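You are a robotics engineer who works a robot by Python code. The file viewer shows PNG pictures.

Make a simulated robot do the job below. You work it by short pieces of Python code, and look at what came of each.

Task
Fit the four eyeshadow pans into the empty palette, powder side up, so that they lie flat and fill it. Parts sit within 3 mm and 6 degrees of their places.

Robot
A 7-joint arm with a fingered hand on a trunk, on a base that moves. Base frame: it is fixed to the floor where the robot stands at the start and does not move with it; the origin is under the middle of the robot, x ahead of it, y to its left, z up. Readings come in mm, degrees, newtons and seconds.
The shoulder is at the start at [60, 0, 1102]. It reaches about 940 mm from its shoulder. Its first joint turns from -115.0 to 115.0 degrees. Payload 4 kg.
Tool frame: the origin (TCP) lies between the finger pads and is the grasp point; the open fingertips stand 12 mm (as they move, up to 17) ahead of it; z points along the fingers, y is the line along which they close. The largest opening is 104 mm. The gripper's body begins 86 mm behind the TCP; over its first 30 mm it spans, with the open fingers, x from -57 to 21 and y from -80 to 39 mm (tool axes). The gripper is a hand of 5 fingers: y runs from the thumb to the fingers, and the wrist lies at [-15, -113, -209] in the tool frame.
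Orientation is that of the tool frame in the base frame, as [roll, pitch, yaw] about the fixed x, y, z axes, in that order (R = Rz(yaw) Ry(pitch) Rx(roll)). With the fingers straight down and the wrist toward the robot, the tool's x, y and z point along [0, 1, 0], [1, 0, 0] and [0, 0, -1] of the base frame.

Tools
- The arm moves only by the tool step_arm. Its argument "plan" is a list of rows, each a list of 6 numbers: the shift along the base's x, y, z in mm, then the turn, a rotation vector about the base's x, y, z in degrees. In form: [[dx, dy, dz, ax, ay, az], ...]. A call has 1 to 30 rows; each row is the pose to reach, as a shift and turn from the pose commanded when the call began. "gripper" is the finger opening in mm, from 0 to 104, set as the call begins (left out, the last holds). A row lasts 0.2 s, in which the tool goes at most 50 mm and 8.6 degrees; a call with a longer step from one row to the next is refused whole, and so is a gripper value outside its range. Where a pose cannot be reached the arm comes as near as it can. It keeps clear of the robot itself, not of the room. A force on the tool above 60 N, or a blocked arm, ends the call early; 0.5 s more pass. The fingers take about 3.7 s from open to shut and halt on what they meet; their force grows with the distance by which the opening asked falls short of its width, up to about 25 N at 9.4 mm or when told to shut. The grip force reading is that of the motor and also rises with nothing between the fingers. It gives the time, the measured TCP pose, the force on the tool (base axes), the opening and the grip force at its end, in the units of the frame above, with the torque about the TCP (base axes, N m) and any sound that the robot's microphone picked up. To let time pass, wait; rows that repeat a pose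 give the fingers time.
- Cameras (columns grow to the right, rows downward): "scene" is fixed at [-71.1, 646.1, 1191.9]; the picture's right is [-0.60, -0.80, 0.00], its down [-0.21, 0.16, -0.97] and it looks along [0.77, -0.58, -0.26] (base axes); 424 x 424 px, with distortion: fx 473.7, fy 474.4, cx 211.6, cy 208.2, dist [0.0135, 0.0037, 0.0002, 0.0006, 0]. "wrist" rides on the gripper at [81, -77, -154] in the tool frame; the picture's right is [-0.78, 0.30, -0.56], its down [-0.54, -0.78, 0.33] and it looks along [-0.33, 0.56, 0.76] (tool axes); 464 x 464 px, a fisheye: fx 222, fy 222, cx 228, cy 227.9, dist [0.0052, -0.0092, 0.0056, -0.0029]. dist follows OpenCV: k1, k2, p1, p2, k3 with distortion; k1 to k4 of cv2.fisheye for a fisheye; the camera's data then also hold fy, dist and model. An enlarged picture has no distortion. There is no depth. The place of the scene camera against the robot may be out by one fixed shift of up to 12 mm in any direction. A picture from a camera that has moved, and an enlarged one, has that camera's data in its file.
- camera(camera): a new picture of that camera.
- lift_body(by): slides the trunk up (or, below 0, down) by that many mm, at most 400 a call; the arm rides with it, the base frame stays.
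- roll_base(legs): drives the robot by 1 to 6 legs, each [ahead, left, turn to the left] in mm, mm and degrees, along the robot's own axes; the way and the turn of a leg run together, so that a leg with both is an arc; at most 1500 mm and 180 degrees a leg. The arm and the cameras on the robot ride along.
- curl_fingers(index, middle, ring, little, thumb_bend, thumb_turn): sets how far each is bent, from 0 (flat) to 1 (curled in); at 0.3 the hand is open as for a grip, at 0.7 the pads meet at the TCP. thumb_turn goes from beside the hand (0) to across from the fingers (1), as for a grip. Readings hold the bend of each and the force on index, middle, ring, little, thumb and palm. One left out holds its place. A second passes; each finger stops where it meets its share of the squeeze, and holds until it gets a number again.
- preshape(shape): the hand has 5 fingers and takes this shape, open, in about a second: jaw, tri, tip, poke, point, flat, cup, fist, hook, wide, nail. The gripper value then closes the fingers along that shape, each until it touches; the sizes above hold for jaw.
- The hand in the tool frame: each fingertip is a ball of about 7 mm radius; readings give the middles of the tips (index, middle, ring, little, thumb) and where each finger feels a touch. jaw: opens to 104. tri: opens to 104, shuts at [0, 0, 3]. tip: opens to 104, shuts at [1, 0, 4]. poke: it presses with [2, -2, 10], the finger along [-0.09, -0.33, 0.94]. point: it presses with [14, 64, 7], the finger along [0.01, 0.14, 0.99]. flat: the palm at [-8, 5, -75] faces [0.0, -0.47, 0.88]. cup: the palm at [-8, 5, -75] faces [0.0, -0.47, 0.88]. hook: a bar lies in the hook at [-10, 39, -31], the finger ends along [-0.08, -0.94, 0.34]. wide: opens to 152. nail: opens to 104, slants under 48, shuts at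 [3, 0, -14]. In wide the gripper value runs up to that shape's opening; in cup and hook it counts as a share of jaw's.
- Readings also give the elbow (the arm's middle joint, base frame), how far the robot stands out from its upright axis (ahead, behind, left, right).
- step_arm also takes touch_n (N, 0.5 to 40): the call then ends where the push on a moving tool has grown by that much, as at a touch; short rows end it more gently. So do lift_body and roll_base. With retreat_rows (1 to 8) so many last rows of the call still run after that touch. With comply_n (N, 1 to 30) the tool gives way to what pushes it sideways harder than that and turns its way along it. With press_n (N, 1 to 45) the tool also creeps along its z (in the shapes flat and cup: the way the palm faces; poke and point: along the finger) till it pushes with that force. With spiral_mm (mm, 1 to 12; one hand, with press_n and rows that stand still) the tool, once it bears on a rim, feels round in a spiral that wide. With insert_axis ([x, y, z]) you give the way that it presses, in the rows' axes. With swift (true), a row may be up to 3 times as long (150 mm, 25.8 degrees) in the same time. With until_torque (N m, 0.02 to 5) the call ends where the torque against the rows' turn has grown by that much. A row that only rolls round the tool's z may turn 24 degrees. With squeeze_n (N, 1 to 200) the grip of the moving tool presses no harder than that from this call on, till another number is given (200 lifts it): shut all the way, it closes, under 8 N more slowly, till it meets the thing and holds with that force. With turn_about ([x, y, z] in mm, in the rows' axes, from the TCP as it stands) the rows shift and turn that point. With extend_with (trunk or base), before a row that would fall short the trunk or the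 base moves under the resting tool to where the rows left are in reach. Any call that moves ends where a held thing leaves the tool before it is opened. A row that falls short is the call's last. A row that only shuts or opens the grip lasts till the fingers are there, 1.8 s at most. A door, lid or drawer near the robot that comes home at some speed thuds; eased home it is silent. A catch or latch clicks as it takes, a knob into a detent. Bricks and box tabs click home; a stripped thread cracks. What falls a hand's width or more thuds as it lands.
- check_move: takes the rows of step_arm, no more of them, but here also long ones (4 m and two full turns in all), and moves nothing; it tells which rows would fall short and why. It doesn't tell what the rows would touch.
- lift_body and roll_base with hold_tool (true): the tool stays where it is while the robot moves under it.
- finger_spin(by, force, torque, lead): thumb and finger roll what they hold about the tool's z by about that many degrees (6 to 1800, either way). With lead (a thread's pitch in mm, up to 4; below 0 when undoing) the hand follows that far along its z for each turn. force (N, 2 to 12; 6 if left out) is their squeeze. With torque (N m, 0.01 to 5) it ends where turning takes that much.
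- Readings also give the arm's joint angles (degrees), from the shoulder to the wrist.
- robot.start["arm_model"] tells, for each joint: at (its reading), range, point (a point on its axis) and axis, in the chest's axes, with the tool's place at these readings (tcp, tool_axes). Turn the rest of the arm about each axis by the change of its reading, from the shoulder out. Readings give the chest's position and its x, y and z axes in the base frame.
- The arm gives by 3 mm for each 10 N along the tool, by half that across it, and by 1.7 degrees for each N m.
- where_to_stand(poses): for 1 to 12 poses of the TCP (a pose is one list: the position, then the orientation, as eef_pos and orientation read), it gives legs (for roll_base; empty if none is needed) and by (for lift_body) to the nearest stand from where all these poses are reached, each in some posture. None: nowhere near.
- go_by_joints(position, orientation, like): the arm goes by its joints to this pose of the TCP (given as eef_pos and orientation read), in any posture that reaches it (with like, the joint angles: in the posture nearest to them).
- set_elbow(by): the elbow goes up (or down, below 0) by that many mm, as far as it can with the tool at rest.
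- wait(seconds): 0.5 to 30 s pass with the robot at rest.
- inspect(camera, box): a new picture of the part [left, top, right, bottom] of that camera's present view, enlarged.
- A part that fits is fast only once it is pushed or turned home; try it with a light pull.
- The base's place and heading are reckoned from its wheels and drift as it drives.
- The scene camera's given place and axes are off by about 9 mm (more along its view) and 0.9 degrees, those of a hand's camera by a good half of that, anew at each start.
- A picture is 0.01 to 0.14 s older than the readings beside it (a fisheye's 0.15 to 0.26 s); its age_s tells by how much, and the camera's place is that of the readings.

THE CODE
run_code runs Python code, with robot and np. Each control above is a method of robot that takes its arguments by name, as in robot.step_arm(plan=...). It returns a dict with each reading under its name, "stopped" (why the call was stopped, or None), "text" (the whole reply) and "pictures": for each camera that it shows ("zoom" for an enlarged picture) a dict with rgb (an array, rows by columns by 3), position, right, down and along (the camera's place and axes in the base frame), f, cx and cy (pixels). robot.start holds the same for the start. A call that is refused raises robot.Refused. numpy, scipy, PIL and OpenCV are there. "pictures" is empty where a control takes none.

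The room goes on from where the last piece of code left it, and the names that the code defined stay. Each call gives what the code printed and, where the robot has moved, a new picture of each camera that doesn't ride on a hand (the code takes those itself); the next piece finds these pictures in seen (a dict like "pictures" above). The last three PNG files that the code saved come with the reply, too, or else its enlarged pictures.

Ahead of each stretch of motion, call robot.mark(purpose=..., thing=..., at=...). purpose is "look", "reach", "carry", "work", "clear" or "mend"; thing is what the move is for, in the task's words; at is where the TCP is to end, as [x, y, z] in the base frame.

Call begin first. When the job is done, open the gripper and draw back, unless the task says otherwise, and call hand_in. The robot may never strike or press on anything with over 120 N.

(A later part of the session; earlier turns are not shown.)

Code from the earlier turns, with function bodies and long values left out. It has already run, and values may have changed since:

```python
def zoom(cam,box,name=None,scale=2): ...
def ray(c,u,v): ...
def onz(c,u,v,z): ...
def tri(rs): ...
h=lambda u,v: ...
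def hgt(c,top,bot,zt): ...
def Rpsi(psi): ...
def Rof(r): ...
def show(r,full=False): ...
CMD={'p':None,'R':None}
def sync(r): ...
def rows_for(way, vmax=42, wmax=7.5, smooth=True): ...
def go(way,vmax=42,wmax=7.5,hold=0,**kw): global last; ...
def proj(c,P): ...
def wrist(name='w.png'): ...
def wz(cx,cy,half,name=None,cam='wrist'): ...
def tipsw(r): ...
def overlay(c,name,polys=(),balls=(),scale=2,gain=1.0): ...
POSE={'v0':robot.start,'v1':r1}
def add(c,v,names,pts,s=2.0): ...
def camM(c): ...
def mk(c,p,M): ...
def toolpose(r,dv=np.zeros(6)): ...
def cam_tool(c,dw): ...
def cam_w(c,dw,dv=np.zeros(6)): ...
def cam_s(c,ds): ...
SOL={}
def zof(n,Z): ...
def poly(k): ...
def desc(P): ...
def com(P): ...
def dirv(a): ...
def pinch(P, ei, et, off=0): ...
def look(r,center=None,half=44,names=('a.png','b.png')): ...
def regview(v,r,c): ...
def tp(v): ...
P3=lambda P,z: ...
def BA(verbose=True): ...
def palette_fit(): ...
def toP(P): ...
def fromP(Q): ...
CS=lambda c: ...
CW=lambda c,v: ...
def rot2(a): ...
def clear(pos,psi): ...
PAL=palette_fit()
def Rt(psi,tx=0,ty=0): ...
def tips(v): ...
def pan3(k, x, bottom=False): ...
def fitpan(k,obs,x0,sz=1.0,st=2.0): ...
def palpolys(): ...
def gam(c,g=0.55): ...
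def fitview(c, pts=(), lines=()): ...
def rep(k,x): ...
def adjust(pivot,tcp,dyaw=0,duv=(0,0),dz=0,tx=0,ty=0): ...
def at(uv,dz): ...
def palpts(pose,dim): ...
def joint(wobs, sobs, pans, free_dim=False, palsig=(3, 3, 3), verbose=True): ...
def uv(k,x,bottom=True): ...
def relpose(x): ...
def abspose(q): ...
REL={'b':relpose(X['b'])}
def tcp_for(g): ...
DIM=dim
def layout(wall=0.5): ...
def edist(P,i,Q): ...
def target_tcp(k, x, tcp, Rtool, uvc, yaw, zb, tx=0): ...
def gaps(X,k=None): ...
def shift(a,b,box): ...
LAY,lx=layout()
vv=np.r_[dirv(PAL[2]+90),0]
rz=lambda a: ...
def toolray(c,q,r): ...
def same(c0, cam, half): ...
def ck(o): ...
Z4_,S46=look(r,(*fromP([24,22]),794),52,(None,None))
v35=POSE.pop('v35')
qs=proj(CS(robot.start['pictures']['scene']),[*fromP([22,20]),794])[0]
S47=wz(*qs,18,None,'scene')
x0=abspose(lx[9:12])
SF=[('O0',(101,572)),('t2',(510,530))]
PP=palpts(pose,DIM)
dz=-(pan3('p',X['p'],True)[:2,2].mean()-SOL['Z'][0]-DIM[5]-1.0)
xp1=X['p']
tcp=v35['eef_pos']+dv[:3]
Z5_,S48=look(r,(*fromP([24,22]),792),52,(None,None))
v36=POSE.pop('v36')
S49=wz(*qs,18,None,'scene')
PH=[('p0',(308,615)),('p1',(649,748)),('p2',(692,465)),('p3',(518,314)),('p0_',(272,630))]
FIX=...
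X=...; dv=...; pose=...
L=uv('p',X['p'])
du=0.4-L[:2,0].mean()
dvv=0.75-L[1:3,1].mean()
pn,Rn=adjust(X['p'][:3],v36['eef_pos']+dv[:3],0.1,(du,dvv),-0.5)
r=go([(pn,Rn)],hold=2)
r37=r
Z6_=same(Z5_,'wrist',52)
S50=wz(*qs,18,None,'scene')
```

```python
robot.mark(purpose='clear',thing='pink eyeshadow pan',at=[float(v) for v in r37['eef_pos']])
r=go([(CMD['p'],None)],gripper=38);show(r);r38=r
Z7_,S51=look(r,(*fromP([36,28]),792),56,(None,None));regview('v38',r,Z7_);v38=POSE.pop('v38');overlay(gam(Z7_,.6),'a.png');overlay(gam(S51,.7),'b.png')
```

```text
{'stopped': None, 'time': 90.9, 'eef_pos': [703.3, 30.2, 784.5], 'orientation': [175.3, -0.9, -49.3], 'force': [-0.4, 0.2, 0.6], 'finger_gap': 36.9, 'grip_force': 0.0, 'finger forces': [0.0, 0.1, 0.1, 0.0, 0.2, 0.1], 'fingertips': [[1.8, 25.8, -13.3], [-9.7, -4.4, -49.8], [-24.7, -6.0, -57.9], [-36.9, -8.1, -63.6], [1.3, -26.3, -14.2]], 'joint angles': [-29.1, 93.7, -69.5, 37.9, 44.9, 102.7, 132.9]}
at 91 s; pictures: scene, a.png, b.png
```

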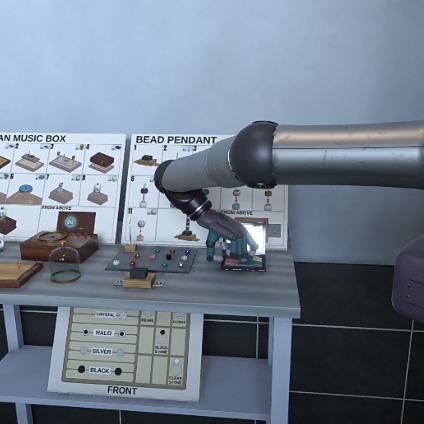

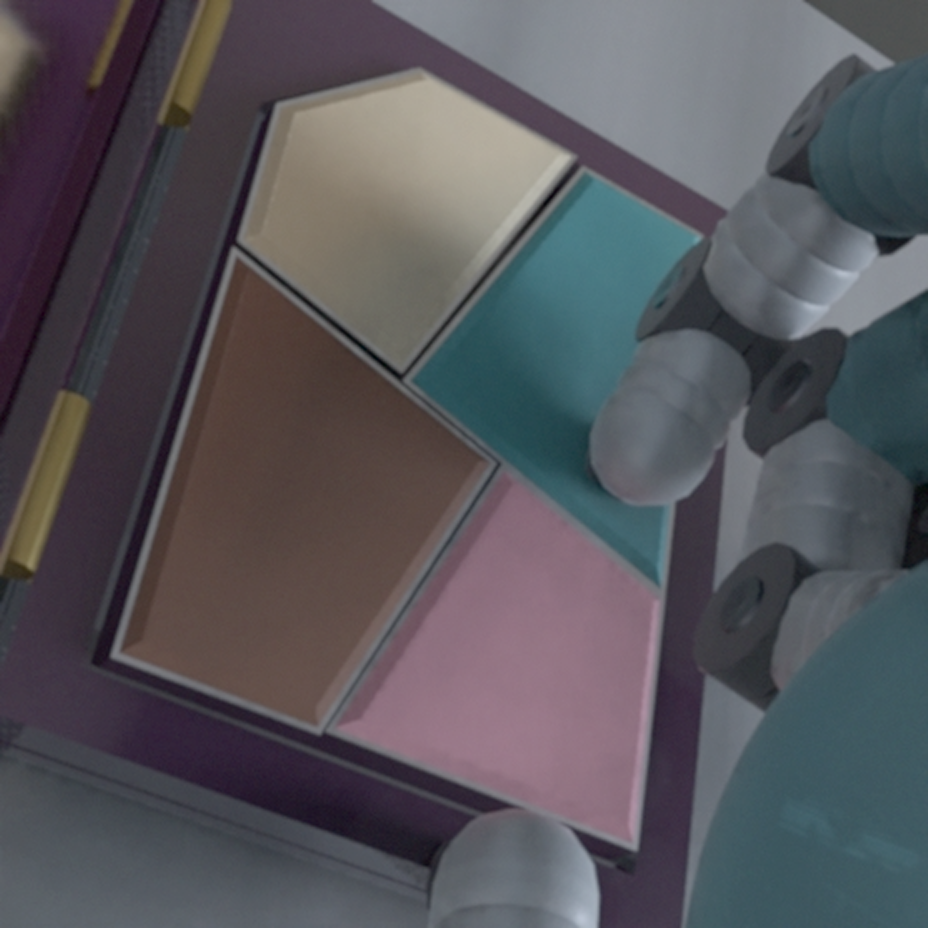

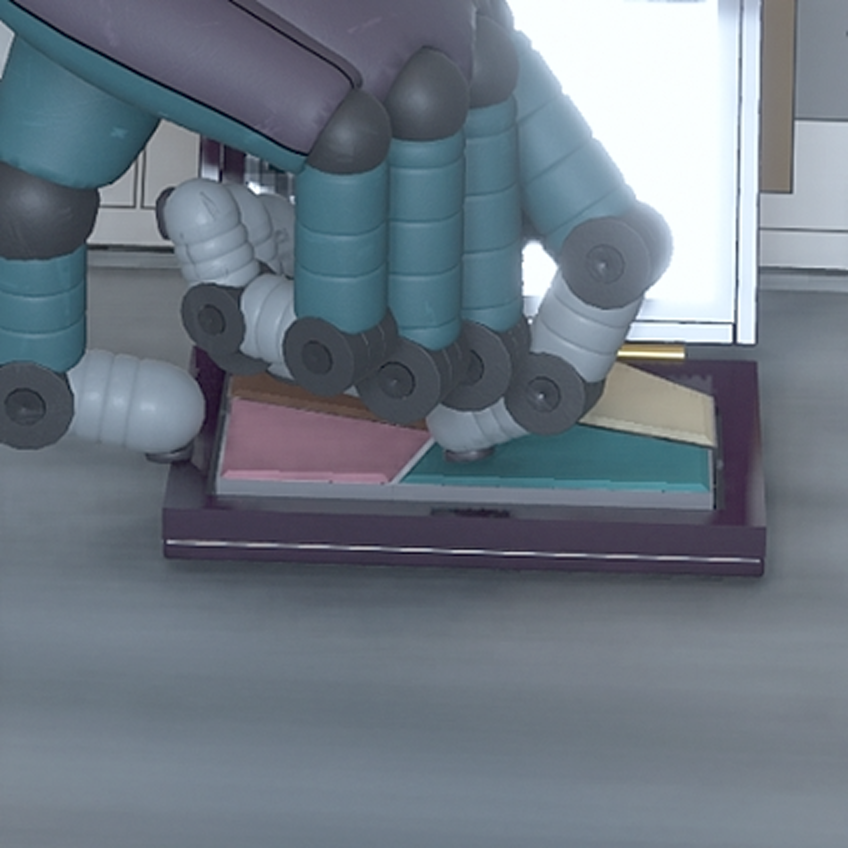

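```python
S52=wz(*qs,18,None,'scene');overlay(gam(S52,.65),'b.png')
dv,pose,dim,X=joint([(Z7_,[('p0',(326,734)),('p1',(637,852)),('p2',(665,592)),('p3',(502,463)),('r0',(497,463)),('r1',(234,246)),('r2',(110,657)),('r3',(321,734)),('b0',(402,376)),('b1',(579,158)),('b2',(421,66)),('b3',(276,102)),('b4',(235,241)),('t0',(583,167)),('t1',(402,381)),('C4',(90,665)),('C0',(637,874)),('O3-O0',(22,727)),('O3-O0',(430,868)),('O1-O2',(374,0)),('O1-O2',(726,209)),('O0-O1',(682,920)),('O0-O1',(724,450))])],
 [(S51,[('O0',(163,507)),('O1',(766,527)),('O2',(757,362)),('p1',(216,479)),('p2',(392,485)),('t2',(394,484)),('t3',(713,493)),('b1',(717,447)),('b2',(716,397)),('r3',(227,396))])],
 {'p':(abspose(lx[9:12]),2,4),**{k:(abspose(REL[k]),2,4) for k in 'brt'}},palsig=(.3,.3,.3))
PAL[:3]=pose;gaps(X)
```

```text
dv [-1.93 -0.25 -0.11  0.02  0.03 -0.26] pal [ 705.08   49.62 -131.59] dim [84.89 60.76 16.29  0.82  7.52  9.99  4.76] rms 0.78 [('p2', 2.4), ('C4', -2.4), ('O3-O0', -2.3)]
  b wall right [0.22 0.04]
  b wall cut [-0.09  0.44]
  b wall back [0.45 0.64]
  r wall back [0.3  0.55]
  r wall left [0.15 0.26]
  t wall front [1.01 0.98]
  t wall right [1.14 1.11]
  p wall left [0.7 1. ]
  p wall front [0.81 0.96]
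  b t [1.51 0.72]
  r b [1.57 1.46]
  r p [0.59 0.6 ]
  t p [0.09 0.38]
p err uv [0.34 0.4 ] yaw 0.4 bottom over rim [-5.24 -5.23 -4.88 -4.81] [[0.7, 37.9], [1.0, 0.8], [30.4, 1.0], [37.2, 24.6]]
b err uv [0.28 0.08] yaw 0.58 bottom over rim [-5.55 -4.96 -5.11 -5.4  -5.62] [[42.5, 38.5], [84.7, 21.5], [84.8, 44.6], [68.4, 60.3], [48.8, 60.1]]
r err uv [-0.25  0.07] yaw 0.33 bottom over rim [-4.89 -4.81 -5.02 -5.04] [[37.2, 25.2], [47.3, 60.5], [0.1, 60.2], [0.3, 38.7]]
t err uv [-0.6   0.48] yaw -0.09 bottom over rim [-5.27 -5.43 -5.17 -5.14] [[83.8, 20.2], [41.7, 38.1], [30.5, 1.0], [83.7, 1.0]]
at 91 s; pictures: b.png
```

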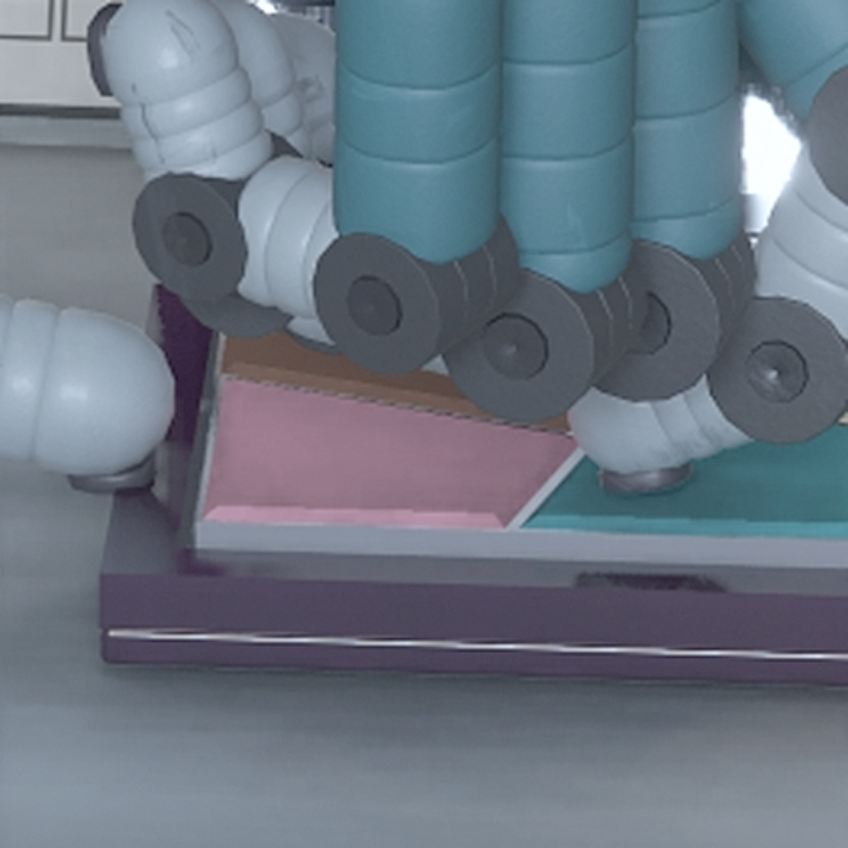

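```python
end=CMD['p']+[0,0,125]-vv*90
robot.mark(purpose='clear',thing='palette',at=[float(v) for v in end-[0,0,8]])
r=go([(CMD['p']+[0,0,10],None),(CMD['p']+[0,0,28]-vv*6,None)],vmax=16)
r=go([(end,Rt(-128))],vmax=18,gripper=104,squeeze_n=200,hold=2);show(r)
q=proj(CS(robot.start['pictures']['scene']),[*fromP([42,35]),805])[0];SE=wz(*q,32,'a.png','scene')
ZD2=zoom('scene',[100,190,310,330],'b.png')
W=wrist(None);wz(*proj(cam_w(W,SOL['dw']),[*fromP([42,32]),792])[0],55,'c.png');
```

```text
{'stopped': None, 'time': 94.3, 'eef_pos': [635.3, 89.6, 909.8], 'orientation': [180.0, -0.2, -37.8], 'force': [0.2, 0.6, -0.1], 'finger_gap': 96.1, 'grip_force': 0.1, 'finger forces': [0.1, 0.0, 0.0, 0.1, 0.0, 0.1], 'fingertips': [[-0.2, 56.9, 3.2], [-7.7, -3.9, -46.5], [-25.1, -6.7, -55.2], [-37.2, -8.6, -61.9], [0.2, -58.8, 1.8]], 'joint angles': [-53.0, 78.3, -76.2, 70.3, 40.3, 96.3, 113.9]}
at 97 s; pictures: scene, a.png, b.png, c.png
```

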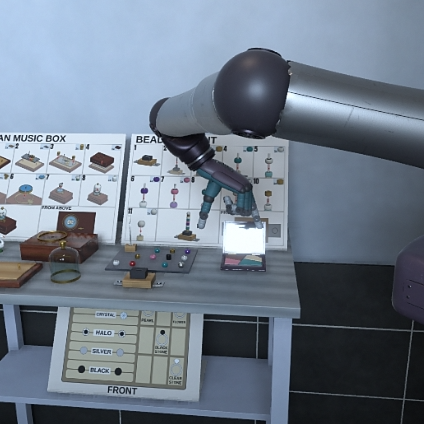

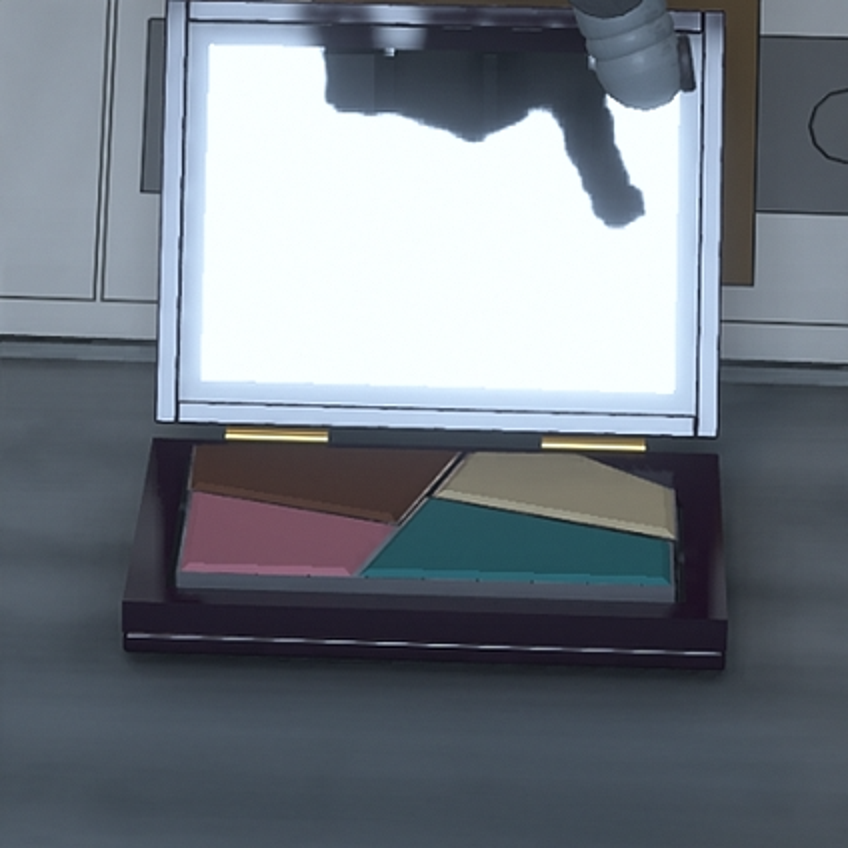

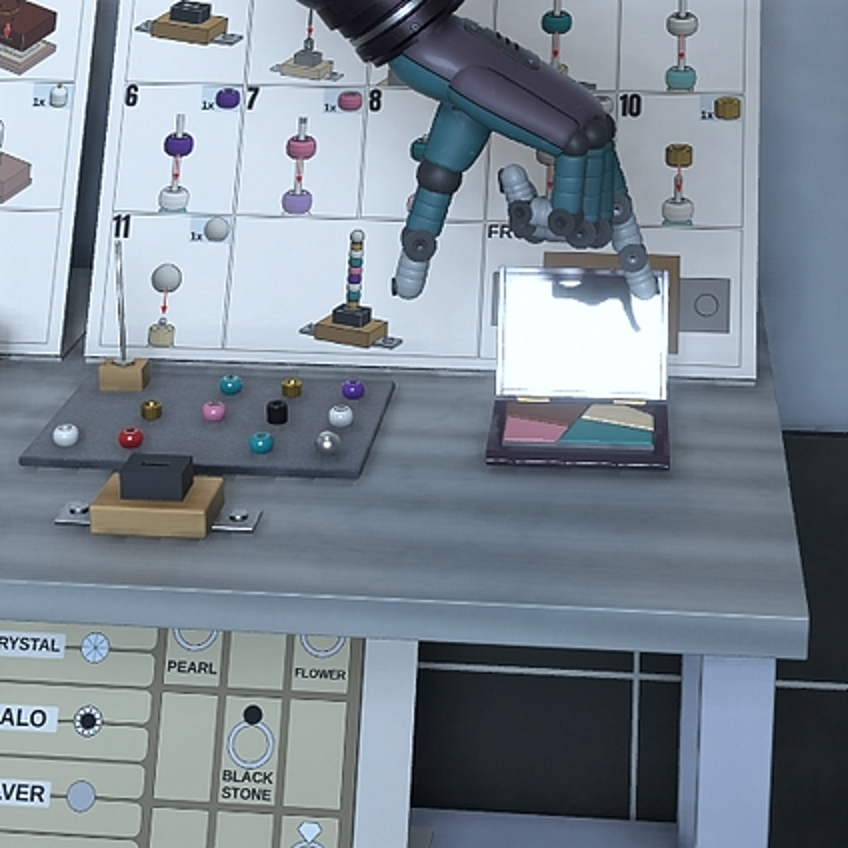

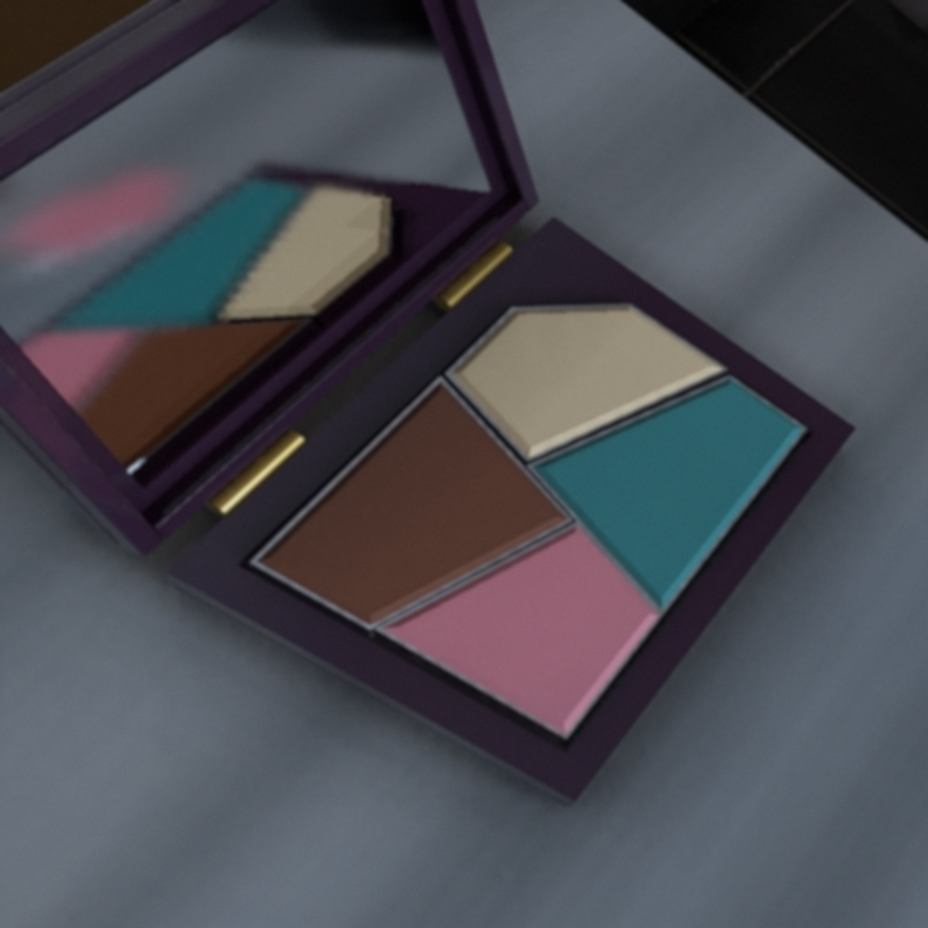

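Request:
hand_in()

```text
Handed in.
```

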